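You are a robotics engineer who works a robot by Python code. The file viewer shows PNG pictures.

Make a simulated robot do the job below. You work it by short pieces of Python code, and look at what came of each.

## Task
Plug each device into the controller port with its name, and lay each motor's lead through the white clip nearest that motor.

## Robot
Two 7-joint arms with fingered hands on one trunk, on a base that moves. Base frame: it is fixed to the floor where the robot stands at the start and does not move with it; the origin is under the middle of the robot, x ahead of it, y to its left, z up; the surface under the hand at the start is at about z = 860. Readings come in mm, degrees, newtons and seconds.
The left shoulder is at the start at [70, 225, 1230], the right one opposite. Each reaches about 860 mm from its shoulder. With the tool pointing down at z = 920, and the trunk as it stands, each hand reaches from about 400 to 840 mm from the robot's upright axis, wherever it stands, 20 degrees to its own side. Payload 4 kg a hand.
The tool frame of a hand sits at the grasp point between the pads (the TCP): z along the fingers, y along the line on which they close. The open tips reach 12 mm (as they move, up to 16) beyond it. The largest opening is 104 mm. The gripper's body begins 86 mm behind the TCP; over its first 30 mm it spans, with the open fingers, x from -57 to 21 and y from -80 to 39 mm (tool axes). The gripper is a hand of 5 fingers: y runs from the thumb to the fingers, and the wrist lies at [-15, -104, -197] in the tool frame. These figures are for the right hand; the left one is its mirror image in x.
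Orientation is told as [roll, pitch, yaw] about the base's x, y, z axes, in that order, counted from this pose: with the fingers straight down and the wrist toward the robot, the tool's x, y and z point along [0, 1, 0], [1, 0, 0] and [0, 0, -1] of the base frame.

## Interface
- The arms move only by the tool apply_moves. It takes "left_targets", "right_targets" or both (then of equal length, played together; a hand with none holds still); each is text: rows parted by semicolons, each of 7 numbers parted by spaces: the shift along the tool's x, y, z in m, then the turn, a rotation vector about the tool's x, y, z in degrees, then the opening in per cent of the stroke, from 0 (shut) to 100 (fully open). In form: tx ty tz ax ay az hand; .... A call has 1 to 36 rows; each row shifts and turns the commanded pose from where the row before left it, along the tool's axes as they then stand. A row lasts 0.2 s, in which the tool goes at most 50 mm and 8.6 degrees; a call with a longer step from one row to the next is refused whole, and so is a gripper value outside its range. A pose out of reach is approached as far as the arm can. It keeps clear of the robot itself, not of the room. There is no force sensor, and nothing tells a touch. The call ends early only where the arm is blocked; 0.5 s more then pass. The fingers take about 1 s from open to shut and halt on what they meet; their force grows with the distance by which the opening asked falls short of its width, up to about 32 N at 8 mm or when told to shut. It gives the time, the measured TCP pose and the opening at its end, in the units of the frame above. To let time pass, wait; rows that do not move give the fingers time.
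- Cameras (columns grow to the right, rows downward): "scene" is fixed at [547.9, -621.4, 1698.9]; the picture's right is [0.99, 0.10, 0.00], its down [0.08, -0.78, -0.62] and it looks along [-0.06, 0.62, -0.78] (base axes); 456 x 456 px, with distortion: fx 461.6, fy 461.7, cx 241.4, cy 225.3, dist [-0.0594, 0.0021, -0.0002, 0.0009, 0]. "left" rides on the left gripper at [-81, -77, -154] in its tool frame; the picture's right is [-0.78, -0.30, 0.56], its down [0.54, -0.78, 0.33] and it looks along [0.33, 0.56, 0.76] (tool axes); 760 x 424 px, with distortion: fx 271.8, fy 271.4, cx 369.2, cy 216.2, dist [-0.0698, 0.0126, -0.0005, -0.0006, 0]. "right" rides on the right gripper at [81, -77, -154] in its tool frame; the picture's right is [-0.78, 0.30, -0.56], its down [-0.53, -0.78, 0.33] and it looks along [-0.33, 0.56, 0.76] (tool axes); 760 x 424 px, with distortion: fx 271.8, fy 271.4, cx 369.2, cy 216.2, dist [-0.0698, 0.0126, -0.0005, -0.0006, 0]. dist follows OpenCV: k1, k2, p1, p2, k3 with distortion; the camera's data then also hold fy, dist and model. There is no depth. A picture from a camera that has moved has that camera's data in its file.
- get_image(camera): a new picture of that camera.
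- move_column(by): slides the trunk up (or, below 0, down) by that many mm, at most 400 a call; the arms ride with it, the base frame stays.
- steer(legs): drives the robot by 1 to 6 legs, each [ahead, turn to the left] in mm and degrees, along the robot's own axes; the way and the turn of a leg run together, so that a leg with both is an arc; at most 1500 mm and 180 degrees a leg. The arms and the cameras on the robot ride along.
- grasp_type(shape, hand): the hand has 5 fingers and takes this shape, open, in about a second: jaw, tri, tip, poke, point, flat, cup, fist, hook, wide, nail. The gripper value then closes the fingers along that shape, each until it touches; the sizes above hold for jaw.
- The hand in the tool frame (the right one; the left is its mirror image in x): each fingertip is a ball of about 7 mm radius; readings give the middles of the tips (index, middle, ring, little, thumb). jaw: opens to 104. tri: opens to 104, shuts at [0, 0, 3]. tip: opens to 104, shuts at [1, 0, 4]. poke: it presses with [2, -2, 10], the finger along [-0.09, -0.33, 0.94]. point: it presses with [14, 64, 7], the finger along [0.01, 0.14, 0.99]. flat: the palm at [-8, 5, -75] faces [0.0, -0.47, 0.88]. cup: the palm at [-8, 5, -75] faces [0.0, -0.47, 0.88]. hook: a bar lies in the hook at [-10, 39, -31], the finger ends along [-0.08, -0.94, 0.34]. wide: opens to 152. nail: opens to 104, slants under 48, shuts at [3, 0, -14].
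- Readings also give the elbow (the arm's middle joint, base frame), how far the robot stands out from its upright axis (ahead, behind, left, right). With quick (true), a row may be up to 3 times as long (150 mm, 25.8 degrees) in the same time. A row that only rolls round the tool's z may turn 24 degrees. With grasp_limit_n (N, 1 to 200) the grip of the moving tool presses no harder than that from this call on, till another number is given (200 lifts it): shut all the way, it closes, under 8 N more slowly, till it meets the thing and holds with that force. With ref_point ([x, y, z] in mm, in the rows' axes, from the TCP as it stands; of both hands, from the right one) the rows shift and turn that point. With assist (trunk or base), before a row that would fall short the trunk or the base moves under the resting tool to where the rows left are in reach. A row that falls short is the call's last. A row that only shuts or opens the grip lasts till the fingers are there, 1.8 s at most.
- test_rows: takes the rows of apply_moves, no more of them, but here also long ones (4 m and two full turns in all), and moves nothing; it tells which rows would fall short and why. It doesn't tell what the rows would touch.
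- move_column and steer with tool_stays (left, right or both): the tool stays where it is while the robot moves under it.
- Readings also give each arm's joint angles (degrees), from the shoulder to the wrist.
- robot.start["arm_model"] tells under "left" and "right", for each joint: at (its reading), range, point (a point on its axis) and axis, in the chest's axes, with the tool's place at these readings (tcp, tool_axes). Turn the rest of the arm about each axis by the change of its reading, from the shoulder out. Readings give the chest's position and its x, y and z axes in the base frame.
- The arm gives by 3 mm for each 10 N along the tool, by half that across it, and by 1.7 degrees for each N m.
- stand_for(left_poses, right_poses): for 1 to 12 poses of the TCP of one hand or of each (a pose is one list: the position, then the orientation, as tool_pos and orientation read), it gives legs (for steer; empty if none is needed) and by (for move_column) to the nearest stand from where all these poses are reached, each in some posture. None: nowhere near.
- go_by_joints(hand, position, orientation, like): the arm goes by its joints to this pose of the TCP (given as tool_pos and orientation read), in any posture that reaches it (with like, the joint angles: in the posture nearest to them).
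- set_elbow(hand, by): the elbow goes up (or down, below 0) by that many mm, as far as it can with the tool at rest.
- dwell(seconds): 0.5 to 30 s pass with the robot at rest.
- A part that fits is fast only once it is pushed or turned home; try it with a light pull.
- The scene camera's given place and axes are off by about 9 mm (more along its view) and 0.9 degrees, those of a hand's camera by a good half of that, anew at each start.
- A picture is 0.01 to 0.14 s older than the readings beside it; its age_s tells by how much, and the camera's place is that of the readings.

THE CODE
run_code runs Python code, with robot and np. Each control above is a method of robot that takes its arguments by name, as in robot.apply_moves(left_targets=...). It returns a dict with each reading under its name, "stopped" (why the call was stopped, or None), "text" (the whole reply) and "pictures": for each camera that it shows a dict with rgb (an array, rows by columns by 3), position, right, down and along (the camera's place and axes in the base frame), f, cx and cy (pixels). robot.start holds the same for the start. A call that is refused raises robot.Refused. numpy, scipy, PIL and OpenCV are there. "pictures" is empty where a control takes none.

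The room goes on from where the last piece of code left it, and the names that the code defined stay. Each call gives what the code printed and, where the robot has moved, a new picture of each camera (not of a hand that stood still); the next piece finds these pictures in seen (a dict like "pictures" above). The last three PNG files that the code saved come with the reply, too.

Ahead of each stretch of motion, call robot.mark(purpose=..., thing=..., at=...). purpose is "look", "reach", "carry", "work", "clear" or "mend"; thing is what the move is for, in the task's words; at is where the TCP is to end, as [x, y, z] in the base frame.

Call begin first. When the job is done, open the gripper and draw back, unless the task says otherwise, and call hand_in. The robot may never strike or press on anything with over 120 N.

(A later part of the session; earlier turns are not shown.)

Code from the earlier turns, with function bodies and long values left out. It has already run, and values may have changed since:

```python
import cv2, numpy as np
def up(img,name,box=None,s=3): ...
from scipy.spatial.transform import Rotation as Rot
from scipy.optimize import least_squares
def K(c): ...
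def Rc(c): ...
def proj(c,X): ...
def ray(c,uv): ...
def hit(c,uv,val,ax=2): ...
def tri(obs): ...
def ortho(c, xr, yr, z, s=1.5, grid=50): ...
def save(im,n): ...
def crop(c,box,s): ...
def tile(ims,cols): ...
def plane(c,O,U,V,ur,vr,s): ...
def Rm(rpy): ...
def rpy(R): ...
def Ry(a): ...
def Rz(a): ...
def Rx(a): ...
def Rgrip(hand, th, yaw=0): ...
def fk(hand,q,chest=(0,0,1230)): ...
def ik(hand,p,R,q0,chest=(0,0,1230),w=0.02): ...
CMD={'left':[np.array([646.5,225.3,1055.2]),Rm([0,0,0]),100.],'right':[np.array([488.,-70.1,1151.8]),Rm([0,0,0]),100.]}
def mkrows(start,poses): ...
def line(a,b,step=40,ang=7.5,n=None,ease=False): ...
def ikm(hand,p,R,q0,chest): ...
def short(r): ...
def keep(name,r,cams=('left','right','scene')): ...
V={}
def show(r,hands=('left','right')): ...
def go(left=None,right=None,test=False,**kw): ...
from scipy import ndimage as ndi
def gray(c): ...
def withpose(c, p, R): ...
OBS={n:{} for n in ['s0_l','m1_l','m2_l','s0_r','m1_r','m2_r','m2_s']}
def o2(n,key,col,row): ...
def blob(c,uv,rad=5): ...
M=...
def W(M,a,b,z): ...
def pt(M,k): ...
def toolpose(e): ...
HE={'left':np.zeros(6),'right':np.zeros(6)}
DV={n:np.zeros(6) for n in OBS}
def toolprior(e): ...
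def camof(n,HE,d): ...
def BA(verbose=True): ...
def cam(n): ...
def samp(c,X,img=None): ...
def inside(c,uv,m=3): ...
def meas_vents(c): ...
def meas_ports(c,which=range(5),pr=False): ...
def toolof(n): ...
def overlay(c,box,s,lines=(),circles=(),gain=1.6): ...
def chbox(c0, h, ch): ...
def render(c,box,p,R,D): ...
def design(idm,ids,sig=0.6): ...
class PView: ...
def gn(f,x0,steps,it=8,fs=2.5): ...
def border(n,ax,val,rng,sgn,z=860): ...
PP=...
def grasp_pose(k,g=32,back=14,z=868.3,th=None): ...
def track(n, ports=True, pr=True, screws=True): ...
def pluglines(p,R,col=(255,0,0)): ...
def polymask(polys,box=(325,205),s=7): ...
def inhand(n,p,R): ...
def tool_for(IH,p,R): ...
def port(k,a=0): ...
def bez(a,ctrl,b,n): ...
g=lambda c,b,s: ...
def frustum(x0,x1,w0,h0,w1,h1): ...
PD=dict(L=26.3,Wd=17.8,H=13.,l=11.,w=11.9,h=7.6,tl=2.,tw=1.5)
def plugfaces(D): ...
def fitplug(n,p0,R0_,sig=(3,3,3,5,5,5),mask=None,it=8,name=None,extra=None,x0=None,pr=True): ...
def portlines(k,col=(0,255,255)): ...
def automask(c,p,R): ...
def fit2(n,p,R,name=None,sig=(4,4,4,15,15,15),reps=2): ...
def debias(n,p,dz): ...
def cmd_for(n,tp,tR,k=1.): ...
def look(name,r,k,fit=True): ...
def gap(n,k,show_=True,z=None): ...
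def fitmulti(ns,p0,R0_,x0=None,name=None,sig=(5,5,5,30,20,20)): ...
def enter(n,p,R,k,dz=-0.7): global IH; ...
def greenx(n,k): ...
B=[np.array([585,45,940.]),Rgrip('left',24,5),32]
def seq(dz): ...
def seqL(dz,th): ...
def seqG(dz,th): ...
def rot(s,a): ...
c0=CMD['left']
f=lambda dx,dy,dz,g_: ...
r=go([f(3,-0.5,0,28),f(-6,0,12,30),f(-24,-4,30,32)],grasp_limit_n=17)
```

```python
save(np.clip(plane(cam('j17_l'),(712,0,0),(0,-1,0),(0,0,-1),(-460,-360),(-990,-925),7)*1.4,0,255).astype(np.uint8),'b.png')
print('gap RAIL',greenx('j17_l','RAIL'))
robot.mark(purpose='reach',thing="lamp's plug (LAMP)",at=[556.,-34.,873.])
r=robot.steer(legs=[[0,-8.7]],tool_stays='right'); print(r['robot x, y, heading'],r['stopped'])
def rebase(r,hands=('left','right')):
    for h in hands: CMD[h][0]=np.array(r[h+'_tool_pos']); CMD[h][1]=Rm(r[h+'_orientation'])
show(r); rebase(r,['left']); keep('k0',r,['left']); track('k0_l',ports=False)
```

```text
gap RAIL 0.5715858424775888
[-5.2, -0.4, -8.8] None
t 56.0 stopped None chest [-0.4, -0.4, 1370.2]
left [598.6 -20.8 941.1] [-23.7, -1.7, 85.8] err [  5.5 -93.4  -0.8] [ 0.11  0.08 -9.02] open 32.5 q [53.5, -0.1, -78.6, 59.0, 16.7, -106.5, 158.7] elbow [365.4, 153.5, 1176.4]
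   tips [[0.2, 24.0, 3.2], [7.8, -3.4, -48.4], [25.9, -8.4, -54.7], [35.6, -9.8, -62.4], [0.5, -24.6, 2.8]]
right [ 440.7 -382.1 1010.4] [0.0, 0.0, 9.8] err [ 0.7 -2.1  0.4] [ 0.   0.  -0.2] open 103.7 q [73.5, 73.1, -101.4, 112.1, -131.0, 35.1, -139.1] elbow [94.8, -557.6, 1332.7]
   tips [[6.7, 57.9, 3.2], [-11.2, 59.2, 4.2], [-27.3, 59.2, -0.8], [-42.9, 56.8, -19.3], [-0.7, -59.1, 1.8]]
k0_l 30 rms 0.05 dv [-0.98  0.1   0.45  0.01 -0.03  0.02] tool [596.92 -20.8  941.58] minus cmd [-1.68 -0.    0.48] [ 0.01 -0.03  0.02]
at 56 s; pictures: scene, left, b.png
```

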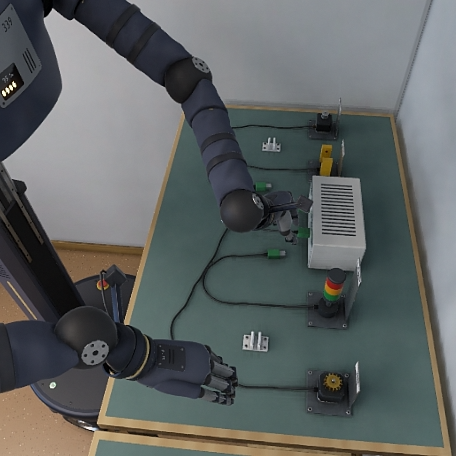

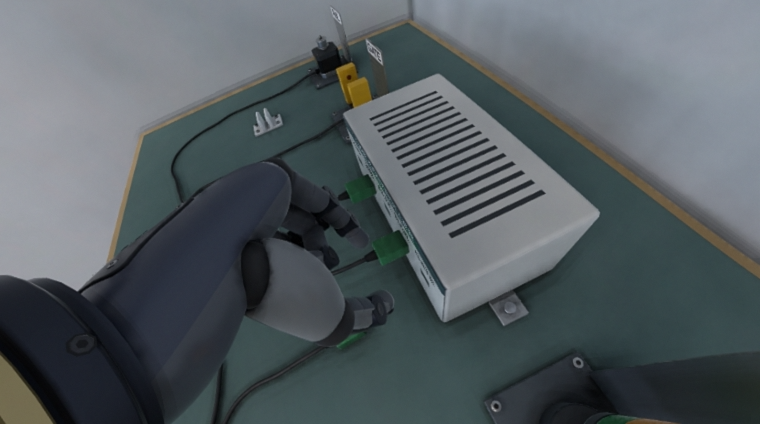

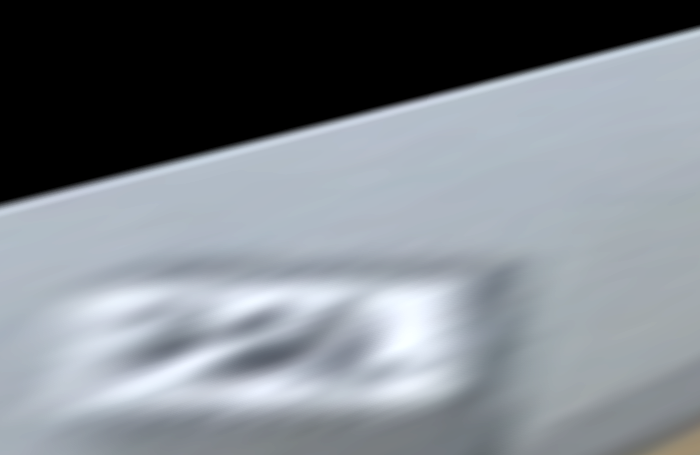

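```python
CMD['left'][0]=np.array([597.2,-20.,942.])
G=grasp_pose('LAMP',g=27,back=15,z=869.0,th=23.5); A=[G[0]+[0,-1,17],G[1],27]
L=bez(CMD['left'],[A[0]+[5,-3,30]],A,4)
t=go(L+[G],test=True); print(G[0],short(t))
if 'every row' in t['text']:
    r=go(L); show(r,['left']); keep('k1',r,['left']); track('k1_l',ports=[4])
    pj,Rj=fit2('k1_l',np.array(PP['LAMP'][:3]),Rz(PP['LAMP'][3]),sig=(3,3,.1,.3,.3,5),name='a.png')
```

```text
[555.03586023 -34.07990454 872.6682403 ] every row is in reach
t 57.2 stopped None chest [1.1, -1.3, 1370.8]
left [555.9 -36.5 887.7] [-23.4, 0.0, 97.3] err [ 0.9 -1.4 -2. ] [-0.01  0.1   0.1 ] open 29.7 q [49.2, -8.3, -78.9, 45.7, 18.9, -104.4, 170.6] elbow [339.7, 106.9, 1162.1]
   tips [[0.2, 21.2, 4.4], [7.8, -3.4, -48.4], [25.0, -6.9, -55.0], [35.6, -9.8, -62.4], [0.6, -22.6, 2.2]]
k1_l 31 rms 0.05 dv [-0.28 -0.71 -0.56 -0.04 -0.08  0.05] tool [555.4  -36.83 888.32] minus cmd [ 0.37 -1.75 -1.34] [-0.05  0.02  0.15]
k1_l front [571.47 -31.67 866.52] rpy [-0.1  0.   7.2] nose [583.97 -30.1  866.52] sd*4 [0.06 0.07 0.1  0.29 0.28 0.35] rms 0.711
    tips in plug frame [array([-15.1,  18.1,  17.7]), array([-16.2, -25.7,  19.5])]
at 57 s; pictures: scene, left, a.png
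```

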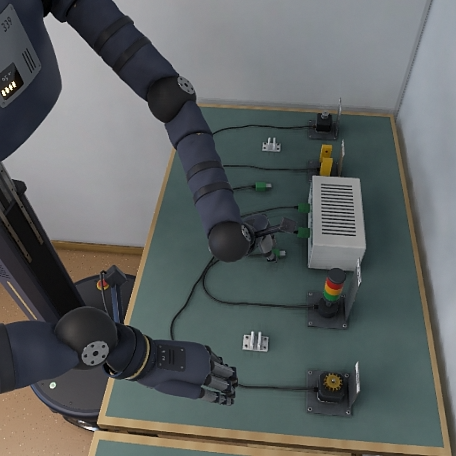

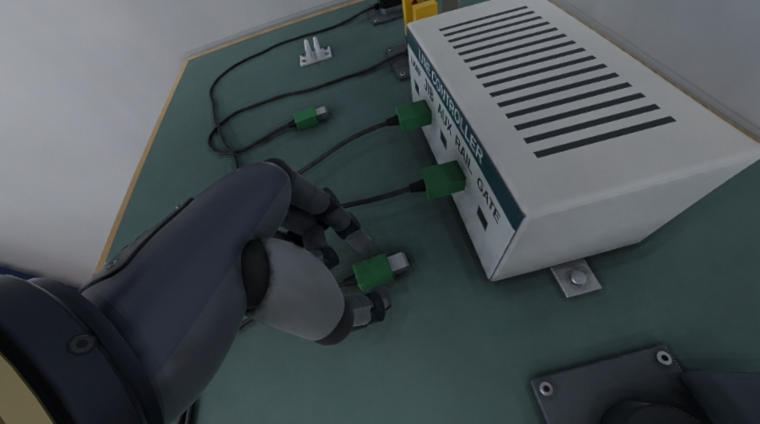

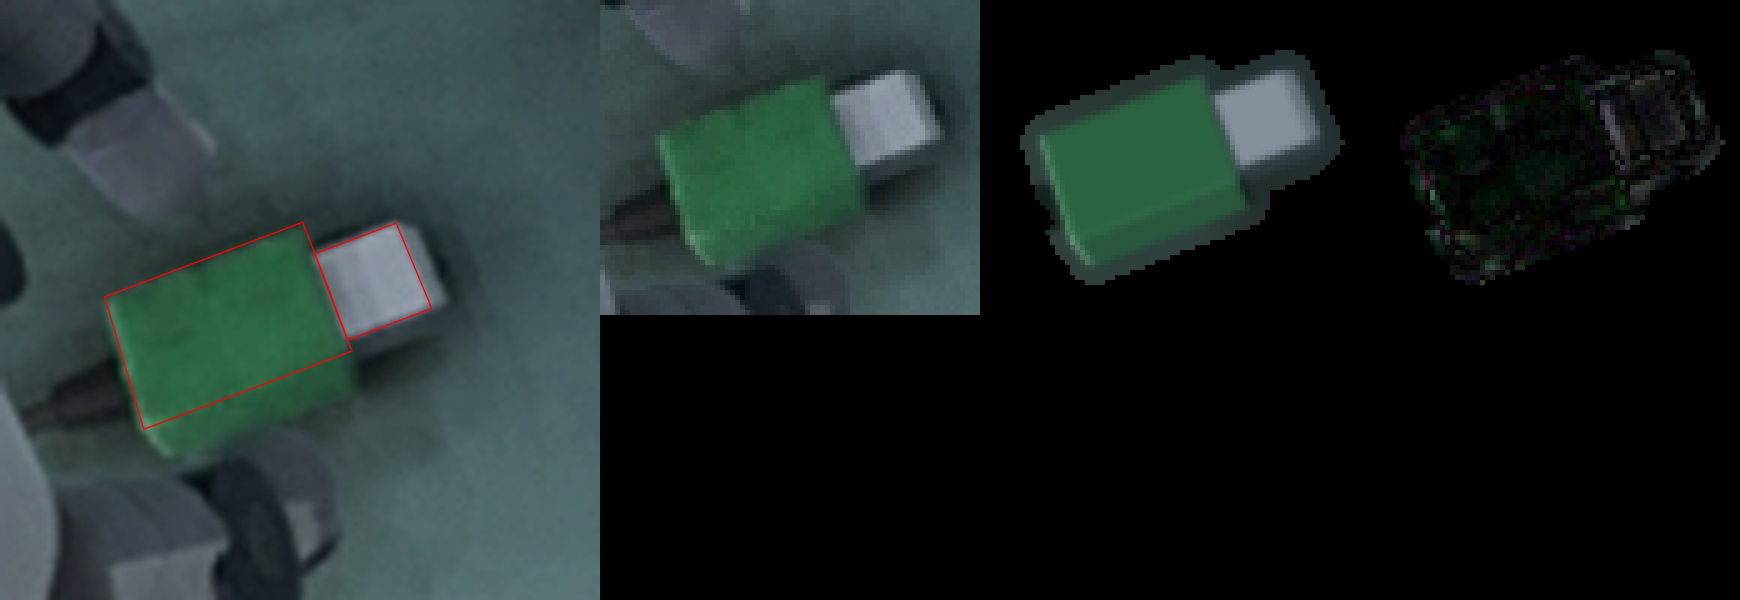

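```python
c0=CMD['left']; p=np.array([c0[0][0]+0.2,c0[0][1]+3.6,871.6])
L=[[p+[0,0,9],c0[1],26],[p+[0,0,3],c0[1],23],[p,c0[1],23],[p,c0[1],0]]
r=go(L,grasp_limit_n=18); show(r,['left']); keep('k2',r,['left']); track('k2_l',ports=[4])
tp_,tR_=toolof('k2_l')
def bestfit(n,cands,sig=(4,4,1,4,4,8),name='a.png'):
    best=None
    for p,R in cands:
        v=PView(cam(n),p,R,PD,mask=automask(cam(n),p,R),pad=5); e=np.sqrt((v.res(p,R,PD)**2).mean())
        if best is None or e<best[0]: best=(e,p,R)
    return fit2(n,best[1],best[2],sig=sig,name=name)
def cands(n,z=867.5):
    tp_,tR_=toolof(n); y0=rpy(tR_)[2]-90; m=tp_+tR_@[0,-1.5,3.5]
    return [(np.array([*(m+Rz(y0+a)@[b,0,0]+[0,dy,0])[:2],z]),Rz(y0+a)) for a in(-10,-6,-2,2) for b in(13,15,17) for dy in(-1.5,0,1.5)]
pa,Ra=bestfit('k2_l',cands('k2_l'))
```

```text
t 58.9 stopped None chest [-1.6, -0.5, 1370.6]
left [554.8 -32.6 873.5] [-23.7, 0.1, 97.1] err [-0.4 -1.1  1.9] [-0.07 -0.21 -0.1 ] open 7.6 q [48.2, -9.0, -79.2, 42.6, 17.9, -101.7, 170.5] elbow [333.4, 105.6, 1157.6]
   tips [[0.5, 14.1, 4.6], [8.1, -3.2, -47.5], [25.0, -6.9, -55.0], [35.6, -7.7, -61.5], [-1.2, -15.0, 4.4]]
k2_l 26 rms 0.05 dv [ 0.28 -1.3   0.61  0.11  0.03  0.06] tool [554.86 -33.33 873.48] minus cmd [-0.37 -1.85  1.88] [ 0.04 -0.18 -0.04]
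k2_l front [571.57 -31.57 866.94] rpy [-0.1  0.1  7.6] nose [584.06 -29.91 866.92] sd*4 [0.1  0.22 0.46 0.81 0.88 0.44] rms 0.871
    tips in plug frame [array([-15.3,  14.5,   2.1]), array([-14. , -14.6,   3. ])]
at 59 s; pictures: scene, left, a.png
```

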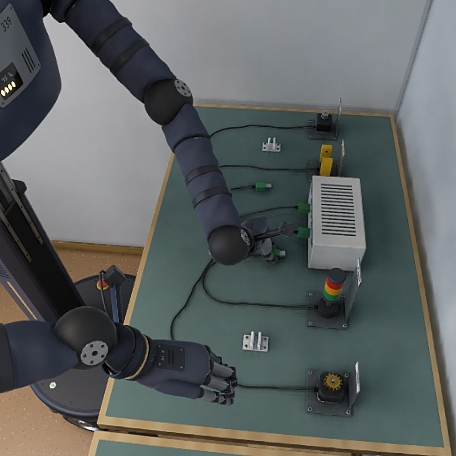

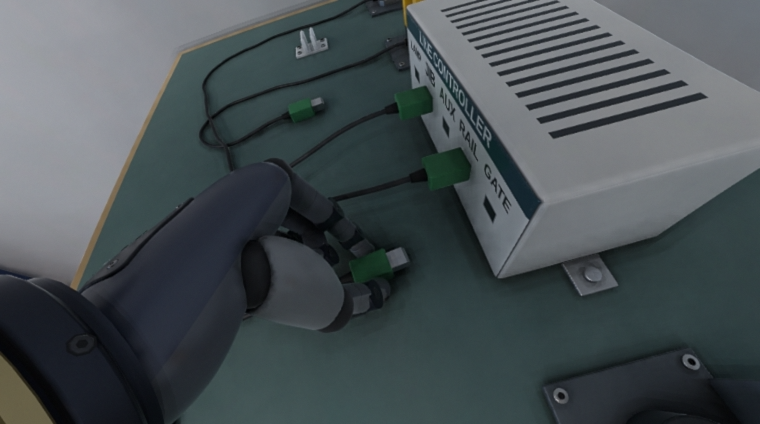

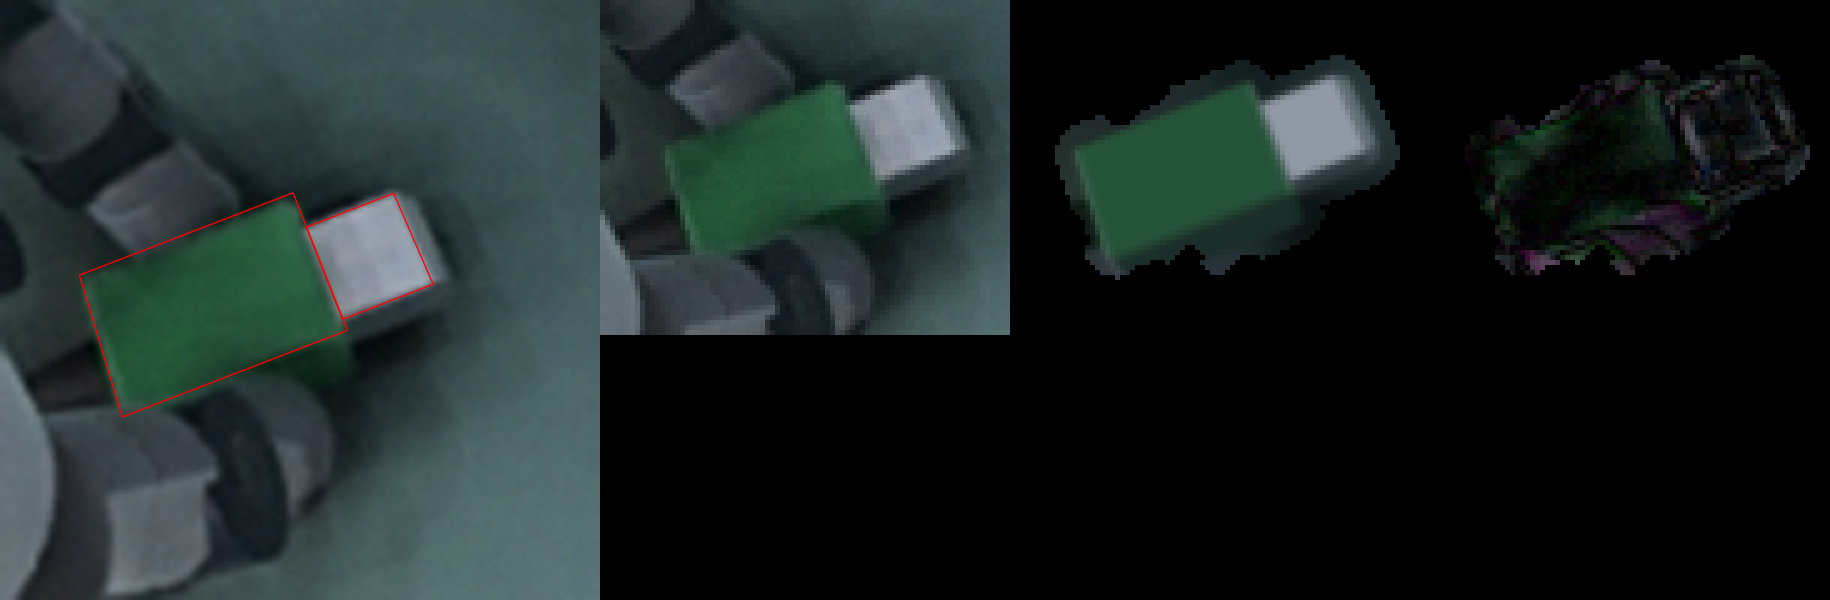

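```python
IH=inhand('k2_l',debias('k2_l',pa,866.5-pa[2]),Ra); print(IH[0].round(2))
tp,tR=tool_for(IH,port('LAMP',-17.5),Rz(M['yaw']+1.5)); tp=tp+[-0.4,1.5,0.3]
T=[tp,tR,0]; a=CMD['left']
A1=[a[0]+[-1,0,14],a[1],0]; B1=[tp+[-22,0,3],tR,0]
L=[[a[0]+[0,0,5],a[1],0],A1]+bez(A1,[a[0]+[-15,0,70],tp+[-85,-5,18]],B1,8)+line(B1,T,n=2)
t=go(L+[[tp+[30,0,0],tR,0]],test=True); print(tp,rpy(tR),short(t)); print([x[0].round() for x in L])
if 'every row' in t['text']:
    robot.mark(purpose='carry',thing="lamp's plug (LAMP)",at=[float(v) for v in tp+[18,0,0]])
    r=go(L[:6]); print(r['left_opening'],r['left_fingertips'])
    if r['left_opening']>4:
        r=go(L[6:],grasp_limit_n=14); pc,Rc_=look('k3',r,'LAMP'); save(gap('k3_l','LAMP'),'b.png')
```

```text
[-12.58  -0.15  13.14]
[598.9643111  112.97281417 911.86158395] [-2.37623352e+01 -8.14228004e-02  9.12110063e+01] every row is in reach
[array([555., -31., 877.]), array([554., -31., 886.]), array([549., -27., 901.]), array([543., -11., 915.]), array([539.,  13., 923.]), array([537.,  40., 927.]), array([539.,  68., 927.]), array([547.,  92., 924.]), array([561., 108., 919.]), array([577., 113., 915.]), array([588., 113., 913.]), array([599., 113., 912.])]
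11.2 [[-0.6, 12.7, 4.3], [8.4, -2.4, -59.0], [24.5, -4.7, -64.9], [37.4, -5.1, -71.1], [-1.1, -15.1, 2.9]]
t 62.4 stopped None chest [0.9, 0.6, 1371.1]
left [597.9 113.9 911. ] [-23.6, -0.2, 91.3] err [-1.1  0.9 -0.9] [0.11 0.16 0.09] open 12.4 q [49.7, 19.8, -78.9, 73.8, 20.3, -103.0, 162.8] elbow [357.9, 267.6, 1167.9]
   tips [[-0.6, 12.7, 4.3], [8.4, -2.4, -59.0], [25.0, -5.2, -66.8], [37.4, -5.1, -71.1], [-1.1, -15.1, 2.9]]
k3_l 20 rms 0.03 dv [-0.5  -0.13 -0.9  -0.02  0.02  0.05] tool [598.18 113.66 910.29] minus cmd [-0.79  0.68 -1.57] [0.09 0.18 0.14]
predicted [614.96 113.92 903.28] [0.1 0.2 1.7] port [633.67 111.72 904.61]
k3_l front [614.93 113.4  906.29] rpy [-3.5  0.3  3.2] nose [627.51 114.1  906.22] sd*4 [0.07 0.27 0.55 1.21 1.05 0.47] rms 0.691
    tips in plug frame [array([-14. ,  13.8,   1.1]), array([-15. , -14. ,   0.8])]
k3_l green from 590.0 to 613.9 gap 19.8
at 62 s; pictures: scene, left, a.png, b.png
```

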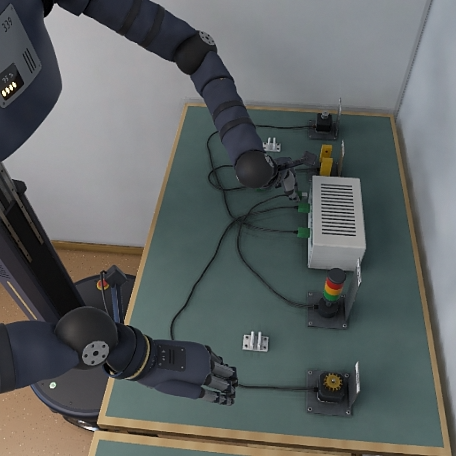

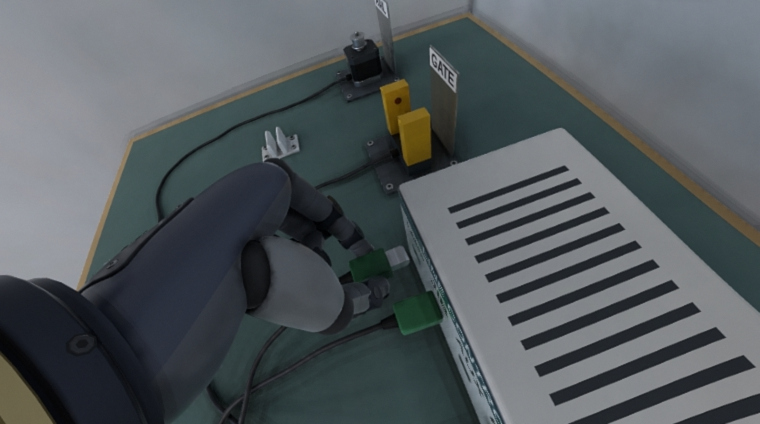

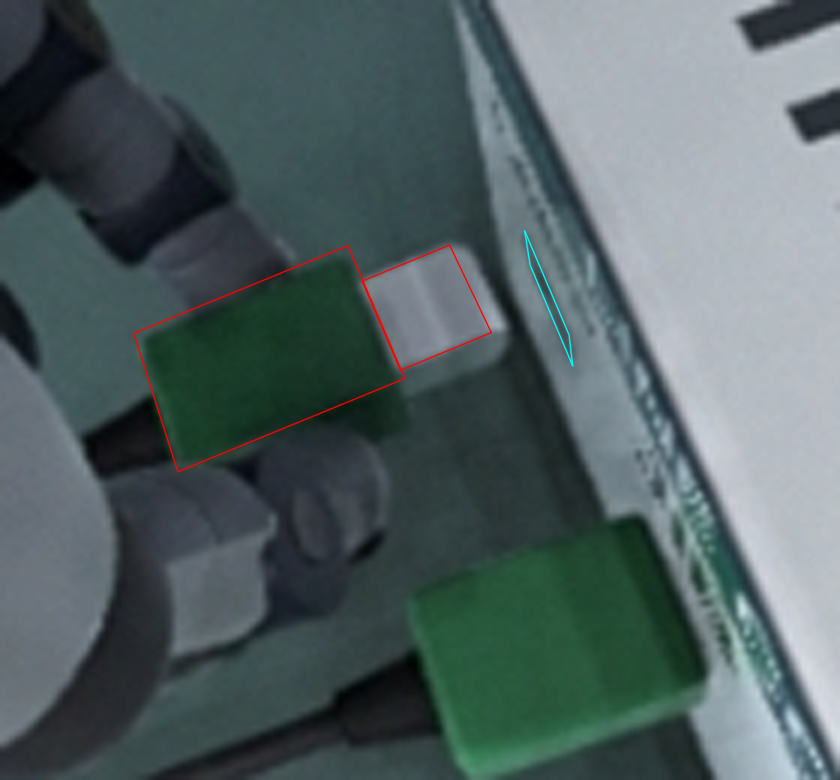

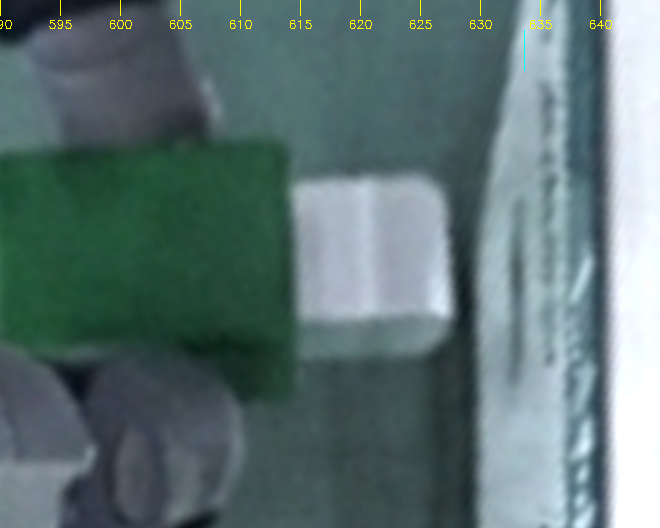

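```python
IH=inhand('k3_l',debias('k3_l',pc,-1.8),Rc_)
robot.mark(purpose='work',thing="lamp's plug into the LAMP port",at=[618.,112.,911.])
Rt=Rot.from_euler('xyz',[-2,0,M['yaw']+1.2],degrees=True).as_matrix()
T=cmd_for('k3_l',*tool_for(IH,port('LAMP',-15)+[0,-0.3,0],Rt)); print((T[0]-CMD['left'][0]).round(2),rpy(T[1]))
r=go(line(CMD['left'],T,n=2)); pc,Rc_=look('k4',r,'LAMP'); save(gap('k4_l','LAMP'),'a.png')
```

```text
[ 3.71 -2.41  0.04] [-24.01944463  -1.57691959  89.34786176]
t 63.1 stopped None chest [0.8, 0.5, 1371.1]
left [602.1 110.2 911.4] [-23.9, -1.7, 89.5] err [-0.6 -0.4 -0.5] [0.12 0.12 0.16] open 12.4 q [50.2, 19.2, -80.0, 73.1, 19.2, -102.9, 161.6] elbow [360.1, 264.0, 1170.6]
   tips [[-0.6, 12.7, 4.3], [8.4, -2.4, -59.0], [25.0, -5.2, -66.8], [37.4, -5.1, -71.1], [-1.1, -15.1, 2.9]]
k4_l 21 rms 0.02 dv [-1.01 -0.17 -0.47  0.02  0.   -0.02] tool [601.2  110.76 911.11] minus cmd [-1.48  0.19 -0.78] [0.15 0.12 0.13]
predicted [617.98 110.9  905.41] [-1.9 -0.1  1.3] port [633.67 111.72 904.61]
k4_l front [618.08 110.02 907.24] rpy [-2.9 -2.   0.3] nose [630.67 110.09 907.69] sd*4 [0.15 0.39 0.88 1.43 1.23 0.58] rms 0.741
    tips in plug frame [array([-14.4,  13.5,   1.8]), array([-14.9, -14.3,   1. ])]
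k4_l green from 591.2 to 616.8 gap 16.9
at 63 s; pictures: scene, left, a.png
```

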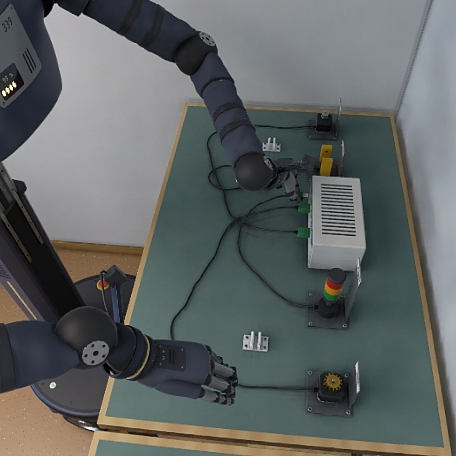

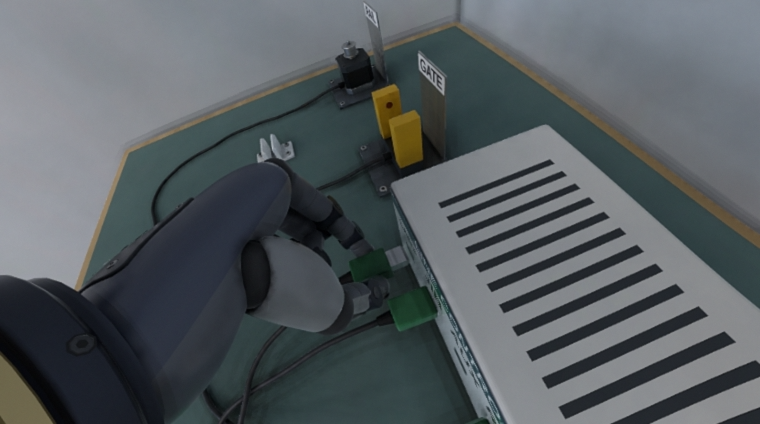

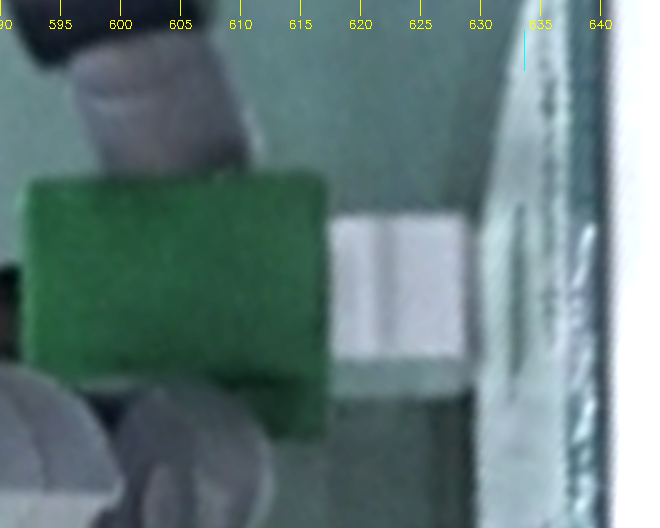

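```python
c0=CMD['left']; T0=[c0[0]+[1.5,0.5,-0.3],c0[1],0]; T=[c0[0]+[8.5,0.5,-0.3],c0[1],0]
r=go([T0]+line(T0,T,n=3)); look('k5',r,'LAMP',fit=False); gp=greenx('k5_l','LAMP'); print('gap',gp)
ims=[gap('k5_l','LAMP')]
if gp<10.6:
    c0=CMD['left']; T=[c0[0]+[gp+8.5,-1.0,0],c0[1],0]
    r=go(line(c0,T,n=5),grasp_limit_n=24); look('k6',r,'LAMP',fit=False); print('gap',greenx('k6_l','LAMP')); ims.append(gap('k6_l','LAMP'))
save(tile(ims,2),'a.png')
save(np.clip(plane(cam('k4_l'),(712,0,0),(0,-1,0),(0,0,-1),(-460,-360),(-990,-925),6)*1.4,0,255).astype(np.uint8),'b.png')
```

```text
t 64.4 stopped None chest [-0.0, -0.1, 1370.2]
left [609.8 110.9 911. ] [-23.9, -1.7, 89.6] err [-1.4 -0.2 -0.6] [0.12 0.12 0.26] open 11.1 q [51.5, 18.6, -81.1, 70.8, 20.4, -101.5, 161.4] elbow [365.3, 257.6, 1172.3]
   tips [[0.1, 14.6, 4.5], [8.4, -2.4, -59.0], [25.0, -5.2, -66.8], [37.4, -5.1, -71.1], [0.0, -14.9, 2.6]]
k5_l 21 rms 0.03 dv [-1.57 -0.13 -0.28  0.02  0.02  0.02] tool [609.16 111.62 910.81] minus cmd [-2.02  0.56 -0.79] [0.15 0.14 0.28]
predicted [625.94 111.81 905.1 ] [-1.9 -0.   1.4] port [633.67 111.72 904.61]
gap 9.469582835180063
k5_l green from 597.9 to 623.9 gap 9.8
t 65.8 stopped None chest [-3.4, 0.2, 1371.0]
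left [620.1 111.2 909.5] [-23.5, -1.8, 89.8] err [-9.   1.1 -2.1] [0.23 0.52 0.47] open 9.4 q [52.2, 17.0, -80.5, 66.6, 20.7, -99.8, 159.5] elbow [372.3, 250.4, 1174.4]
   tips [[-0.3, 12.7, 4.7], [8.9, -3.2, -59.1], [25.0, -5.2, -66.8], [37.4, -5.1, -71.1], [0.3, -13.3, 3.0]]
k6_l 21 rms 0.03 dv [-3.53  0.32  0.28  0.01  0.01 -0.01] tool [620.06 111.27 910.91] minus cmd [-9.09  1.2  -0.69] [0.24 0.53 0.46]
predicted [636.8  111.52 905.09] [-1.8  0.3  1.6] port [633.67 111.72 904.61]
gap 0.269582835177971
k6_l green from 607.1 to 633.4 gap 0.3
at 66 s; pictures: scene, left, a.png, b.png
```

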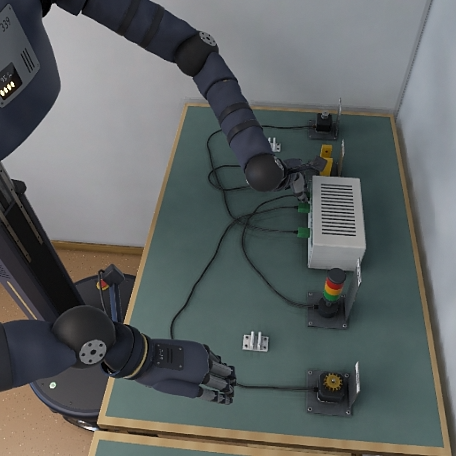

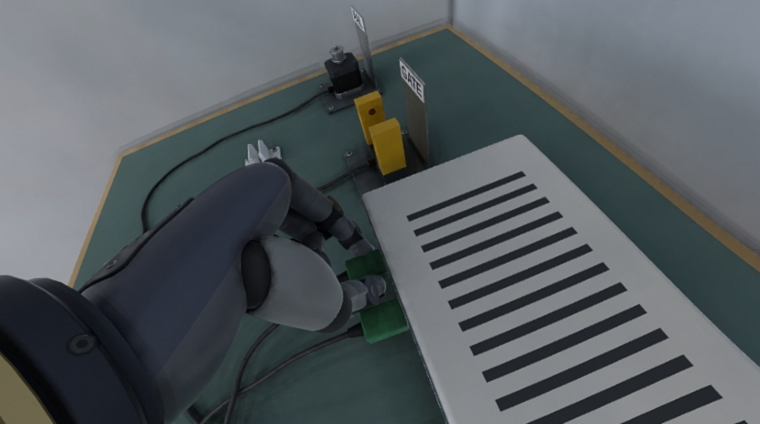

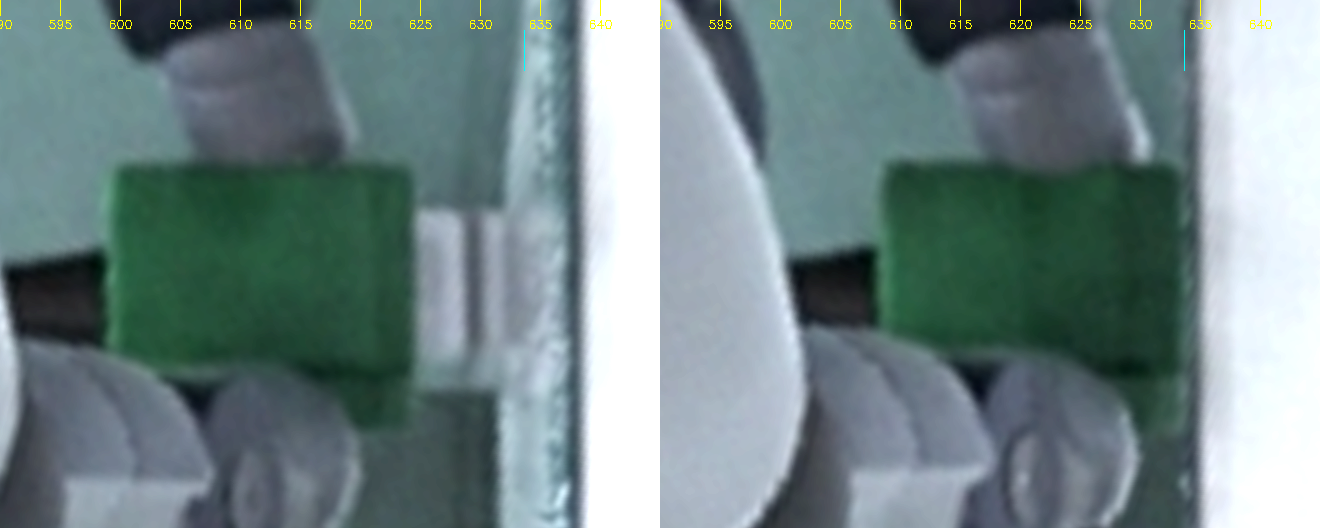

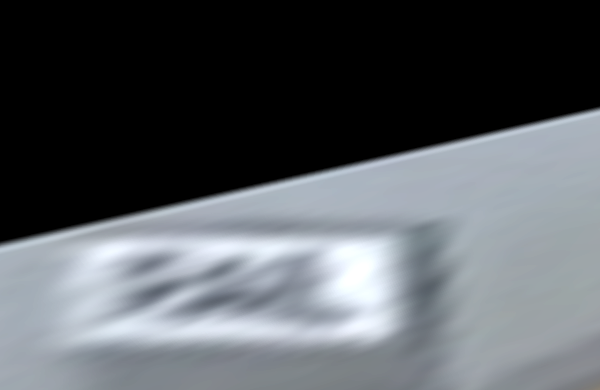

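```python
c0=CMD['left']; f=lambda dx,dy,dz,g_:[c0[0]+[dx,dy,dz],c0[1],g_]
r=go([f(-4,0.3,0,0),f(-8,0.6,0,0),f(-12,1,0,0)]); look('k7',r,'LAMP',fit=False); gp=greenx('k7_l','LAMP'); print('gap',gp)
if gp<1.1:
    robot.mark(purpose='clear',thing="lamp's plug (LAMP)",at=[605.,113.,935.])
    r=go([f(-11,1.5,0,21),f(-14,2,9,21),f(-24,4,22,24)],grasp_limit_n=18)
    G=grasp_pose('GATE',g=28,back=15,z=869.0,th=23); A=[G[0]+[0,0.5,18],G[1],28]
    L=bez(CMD['left'],[CMD['left'][0]+[-25,15,10],A[0]+[10,-5,25]],A,5)
    t=go(L+[G],test=True); print(G[0],short(t))
    if 'every row' in t['text']:
        robot.mark(purpose='reach',thing="gate's plug (GATE)",at=[float(v) for v in G[0]])
        r=go(L); show(r,['left']); keep('q1',r,['left']); track('q1_l',ports=False)
        pj,Rj=fit2('q1_l',np.array(PP['GATE'][:3]),Rz(PP['GATE'][3]),sig=(3,3,.1,.3,.3,5),name='a.png')
```

```text
t 66.6 stopped None chest [1.6, -0.6, 1370.9]
left [618.2 112.1 911.3] [-24.0, -1.7, 89.5] err [ 1.1  1.  -0.3] [0.12 0.02 0.15] open 9.3 q [51.6, 18.0, -80.4, 69.1, 19.9, -100.7, 160.4] elbow [368.4, 255.0, 1176.8]
   tips [[-0.8, 13.1, 4.6], [8.9, -3.2, -59.1], [25.0, -5.2, -66.8], [37.4, -5.1, -71.1], [-2.3, -13.5, 2.8]]
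k7_l 21 rms 0.04 dv [ 0.07  0.02 -0.7   0.06  0.04  0.04] tool [617.7  111.44 910.71] minus cmd [ 0.56  0.38 -0.88] [0.18 0.06 0.19]
predicted [634.49 111.61 905.03] [-1.9 -0.1  1.4] port [633.67 111.72 904.61]
gap 0.06958283517792552
[512.80010241 169.05644601 872.68201941] every row is in reach
t 69.0 stopped None chest [-1.1, -0.2, 1370.8]
left [513.5 169.3 891.2] [-23.3, 0.1, 95.1] err [ 0.7 -0.3  0.5] [-0.07 -0.31  0.1 ] open 26.4 q [41.6, 31.3, -79.9, 92.0, 19.9, -108.3, 173.1] elbow [319.5, 335.4, 1156.8]
   tips [[-1.6, 20.4, 5.0], [9.0, -4.1, -46.9], [25.6, -7.5, -55.9], [37.1, -8.3, -62.4], [-0.6, -22.6, 3.3]]
Traceback (most recent call last):
  File "code62", line 12, in <module>
    r=go(L); show(r,['left']); keep('q1',r,['left']); track('q1_l',ports=False)
                                                      ~~~~~^^^^^^^^^^^^^^^^^^^^
  File "code16", line 20, in track
    s=least_squares(f,DV[n],loss='soft_l1',f_scale=2.); DV[n]=s.x
  File "code16", line 19, in <lambda>
    f=lambda d:np.r_[((proj(camof(n,HE,d),X)-U)/0.15).ravel(),d/[1,1,1,.08,.08,.08]]
                       ~~~~^^^^^^^^^^^^^^^^^
  File "code2", line 10, in proj
    q=(X-c['position'])@Rc(c).T
       ~^~~~~~~~~~~~~~
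ValueError: operands could not be broadcast together with shapes (1,0) (3,)
at 69 s; pictures: scene, left, a.png
```

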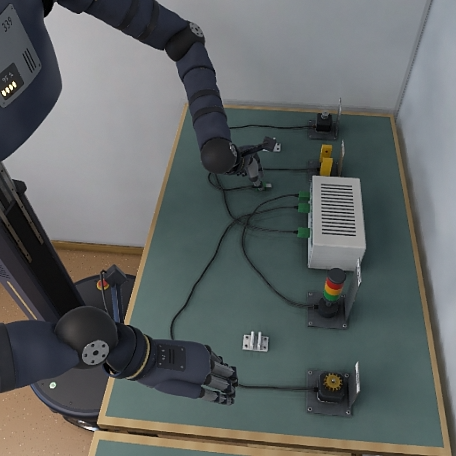

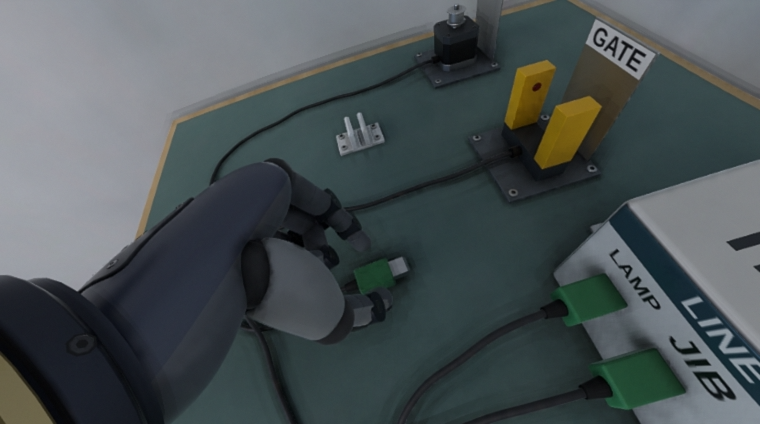

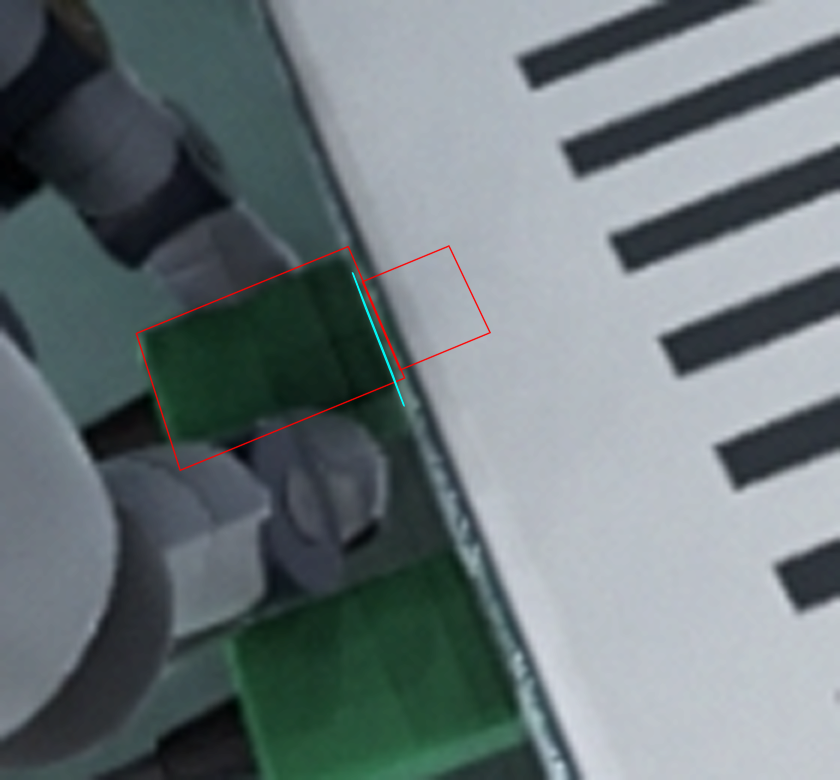

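```python
def meas_screws(c,keys=None,rad=4,pr=False):
    o={}
    for d in ('LM','G','LA','RM','CL','CR'):
      for ix in(0,1):
        for iy in(0,1):
            k=('s',d,ix,iy)
            if keys and k[1] not in keys: continue
            X=pt(M,k); uv=proj(c,X)
            if not inside(c,uv,8) or np.linalg.norm(X-c['position'])>420: continue
            im=plane(c,X,(1,0,0),(0,1,0),(-8,8),(-8,8),4).astype(np.float32).mean(2)
            yy,xx=np.mgrid[-14:15,-14:15]; rr=np.hypot(xx,yy)/4
            tm=(np.where(rr<1.3,0,np.where(rr<2.6,1,0.3)) if d[0]!='C' else np.where(rr<1.4,0,np.where(rr<2.7,.55,1))).astype(np.float32); tm=cv2.GaussianBlur(tm,(0,0),2)
            s=cv2.matchTemplate(im,tm,cv2.TM_CCOEFF_NORMED); _,mx,_,l=cv2.minMaxLoc(s)
            dx,dy=(l[0]+14)/4-8,(l[1]+14)/4-8
            if pr: print(k,round(mx,2),dx,dy)
            if mx>0.72 and abs(dx)<rad and abs(dy)<rad: o[k]=proj(c,X+[dx,dy,0])[0]
    return o
def track2(n,ports=False,pr=True,keys=None):
    DV.setdefault(n,np.zeros(6)); h=V[n]['cam']
    for it in range(2):
        c=cam(n); o=meas_screws(c,keys); 
        if h=='left': o.update(meas_vents(c))
        OBS[n]=o; kk=list(o)
        if not kk: print('no features'); break
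        X=np.array([pt(M,k) for k in kk]); U=np.array([o[k] for k in kk]); sg=np.array([[.3 if k[0]=='s' else .15] for k in kk])
        s=least_squares(lambda d:np.r_[((proj(camof(n,HE,d),X)-U)/sg).ravel(),d/[1,1,1,.08,.08,.08]],DV[n],loss='cauchy',f_scale=2.); DV[n]=s.x
    p,R=toolof(n)
    if pr: print(n,len(kk),'med',np.median(np.abs(proj(cam(n),X)-U)).round(2) if kk else None,'dv',DV[n].round(2),'tool',p.round(2),'minus cmd',(p-V[n]['cmd'][0]).round(2))
track2('q1_l')
pj,Rj=fit2('q1_l',np.array(PP['GATE'][:3]),Rz(PP['GATE'][3]),sig=(3,3,.1,.3,.3,5),name='a.png')
save(g(cam('q1_l'),(325,100,395,165),10),'b.png')
```

```text
q1_l 4 med 0.18 dv [-0.07 -1.87 -0.49 -0.01  0.   -0.  ] tool [513.38 168.08 890.76] minus cmd [ 0.58 -1.48  0.08]
code14:60: RuntimeWarning: Mean of empty slice.
  Am=A[s.m]; I=s.I[s.m]; mu=I.mean(0)
numpy/_core/_methods.py:136: RuntimeWarning: invalid value encountered in divide
  ret = um.true_divide(
q1_l front [529.3 170.5 866.3] rpy [0. 0. 5.] nose [541.85 171.6  866.3 ] sd*4 [3.  3.  0.1 0.3 0.3 5. ] rms 0.0
    tips in plug frame [array([-12.7,  19.4,  20.5]), array([-14.2, -23.6,  21.7])]
at 69 s; pictures: a.png, b.png
```

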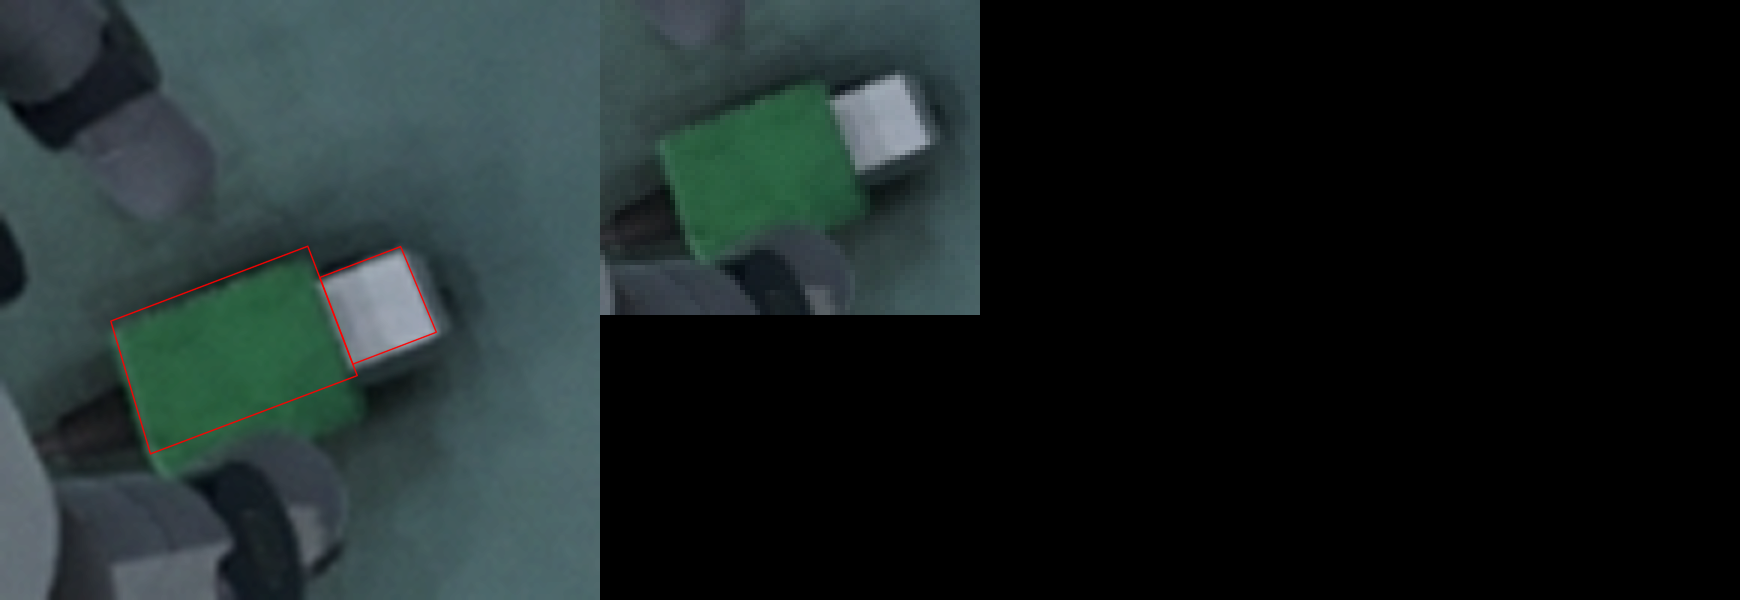

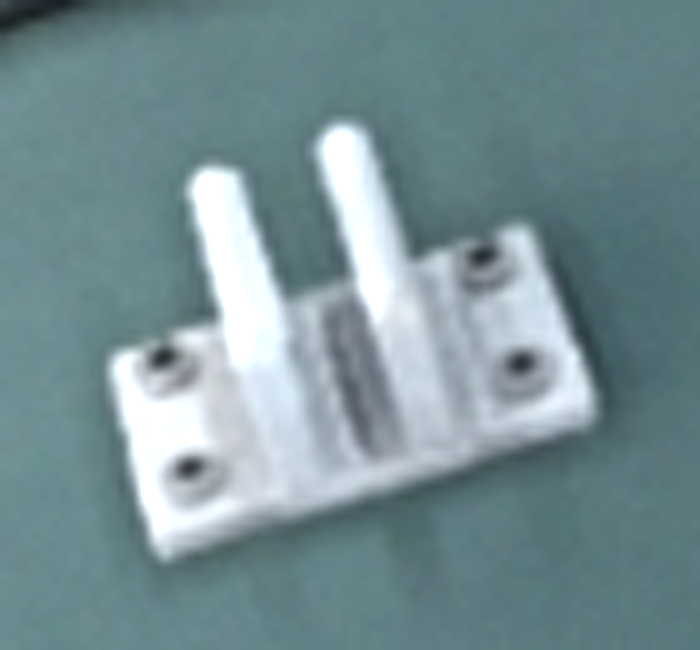

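```python
def automask(c,p,R):
    im=cv2.GaussianBlur(c['rgb'].astype(np.float32),(3,3),0.7)
    neutral=(im[...,1]-(im[...,0]+im[...,2])/2)/(im.mean(2)+10)<0.02
    m=ndi.binary_dilation(ndi.binary_opening(neutral,iterations=1),iterations=1)
    q=proj(c,np.array([[x,y,z] for x in(-1,17) for y in(-8.5,8.5) for z in(-4,5)])@R.T+p)
    k=np.zeros(m.shape,np.uint8); cv2.fillConvexPoly(k,cv2.convexHull(np.round(q).astype(np.int32)),1)
    m&=(k==0)
    if p[0]>595:
        b0=p[1]-M['cy']; bs=(max(-98,b0-45),min(98,b0+60))
        q=proj(c,[W(M,0,b,z) for b in bs for z in(860,M['top'])]+[W(M,30,b,M['top']) for b in bs])
        k=np.zeros(m.shape,np.uint8); cv2.fillConvexPoly(k,cv2.convexHull(np.round(q).astype(np.int32)),1)
        m|=ndi.binary_dilation(k>0,iterations=1)
    return m
c0=CMD['left']; p=np.array([c0[0][0]-1.2,c0[0][1]+1.4,871.0])
L=[[p+[0,0,10],c0[1],26],[p+[0,0,3],c0[1],23],[p,c0[1],23],[p,c0[1],0]]
r=go(L,grasp_limit_n=18); show(r,['left']); keep('q2',r,['left']); track2('q2_l')
pa,Ra=bestfit('q2_l',cands('q2_l'))
```

```text
t 70.4 stopped None chest [-1.5, -1.0, 1370.6]
left [510.8 167.9 871.7] [-23.3, 0.2, 95.1] err [-0.8 -3.1  0.7] [-0.17 -0.32  0.1 ] open 14.1 q [39.5, 30.1, -79.1, 89.3, 17.8, -106.3, 172.7] elbow [314.3, 330.5, 1142.7]
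   tips [[-0.1, 13.3, 3.8], [9.0, -4.1, -46.9], [25.6, -7.5, -55.9], [35.9, -8.0, -61.4], [-1.4, -17.1, 2.1]]
q2_l 4 med 0.18 dv [ 0.2  -1.98 -0.15 -0.01 -0.   -0.01] tool [511.19 167.03 871.96] minus cmd [-0.41 -3.92  0.96]
q2_l front [530.33 166.42 867.39] rpy [-0.8 -2.4  3. ] nose [542.9  167.08 867.92] sd*4 [0.07 0.17 0.38 0.85 0.81 0.36] rms 0.93
    tips in plug frame [array([-17.9,  14.9,   2.1]), array([-16.2, -15.5,   3.7])]
at 70 s; pictures: scene, left, a.png
```

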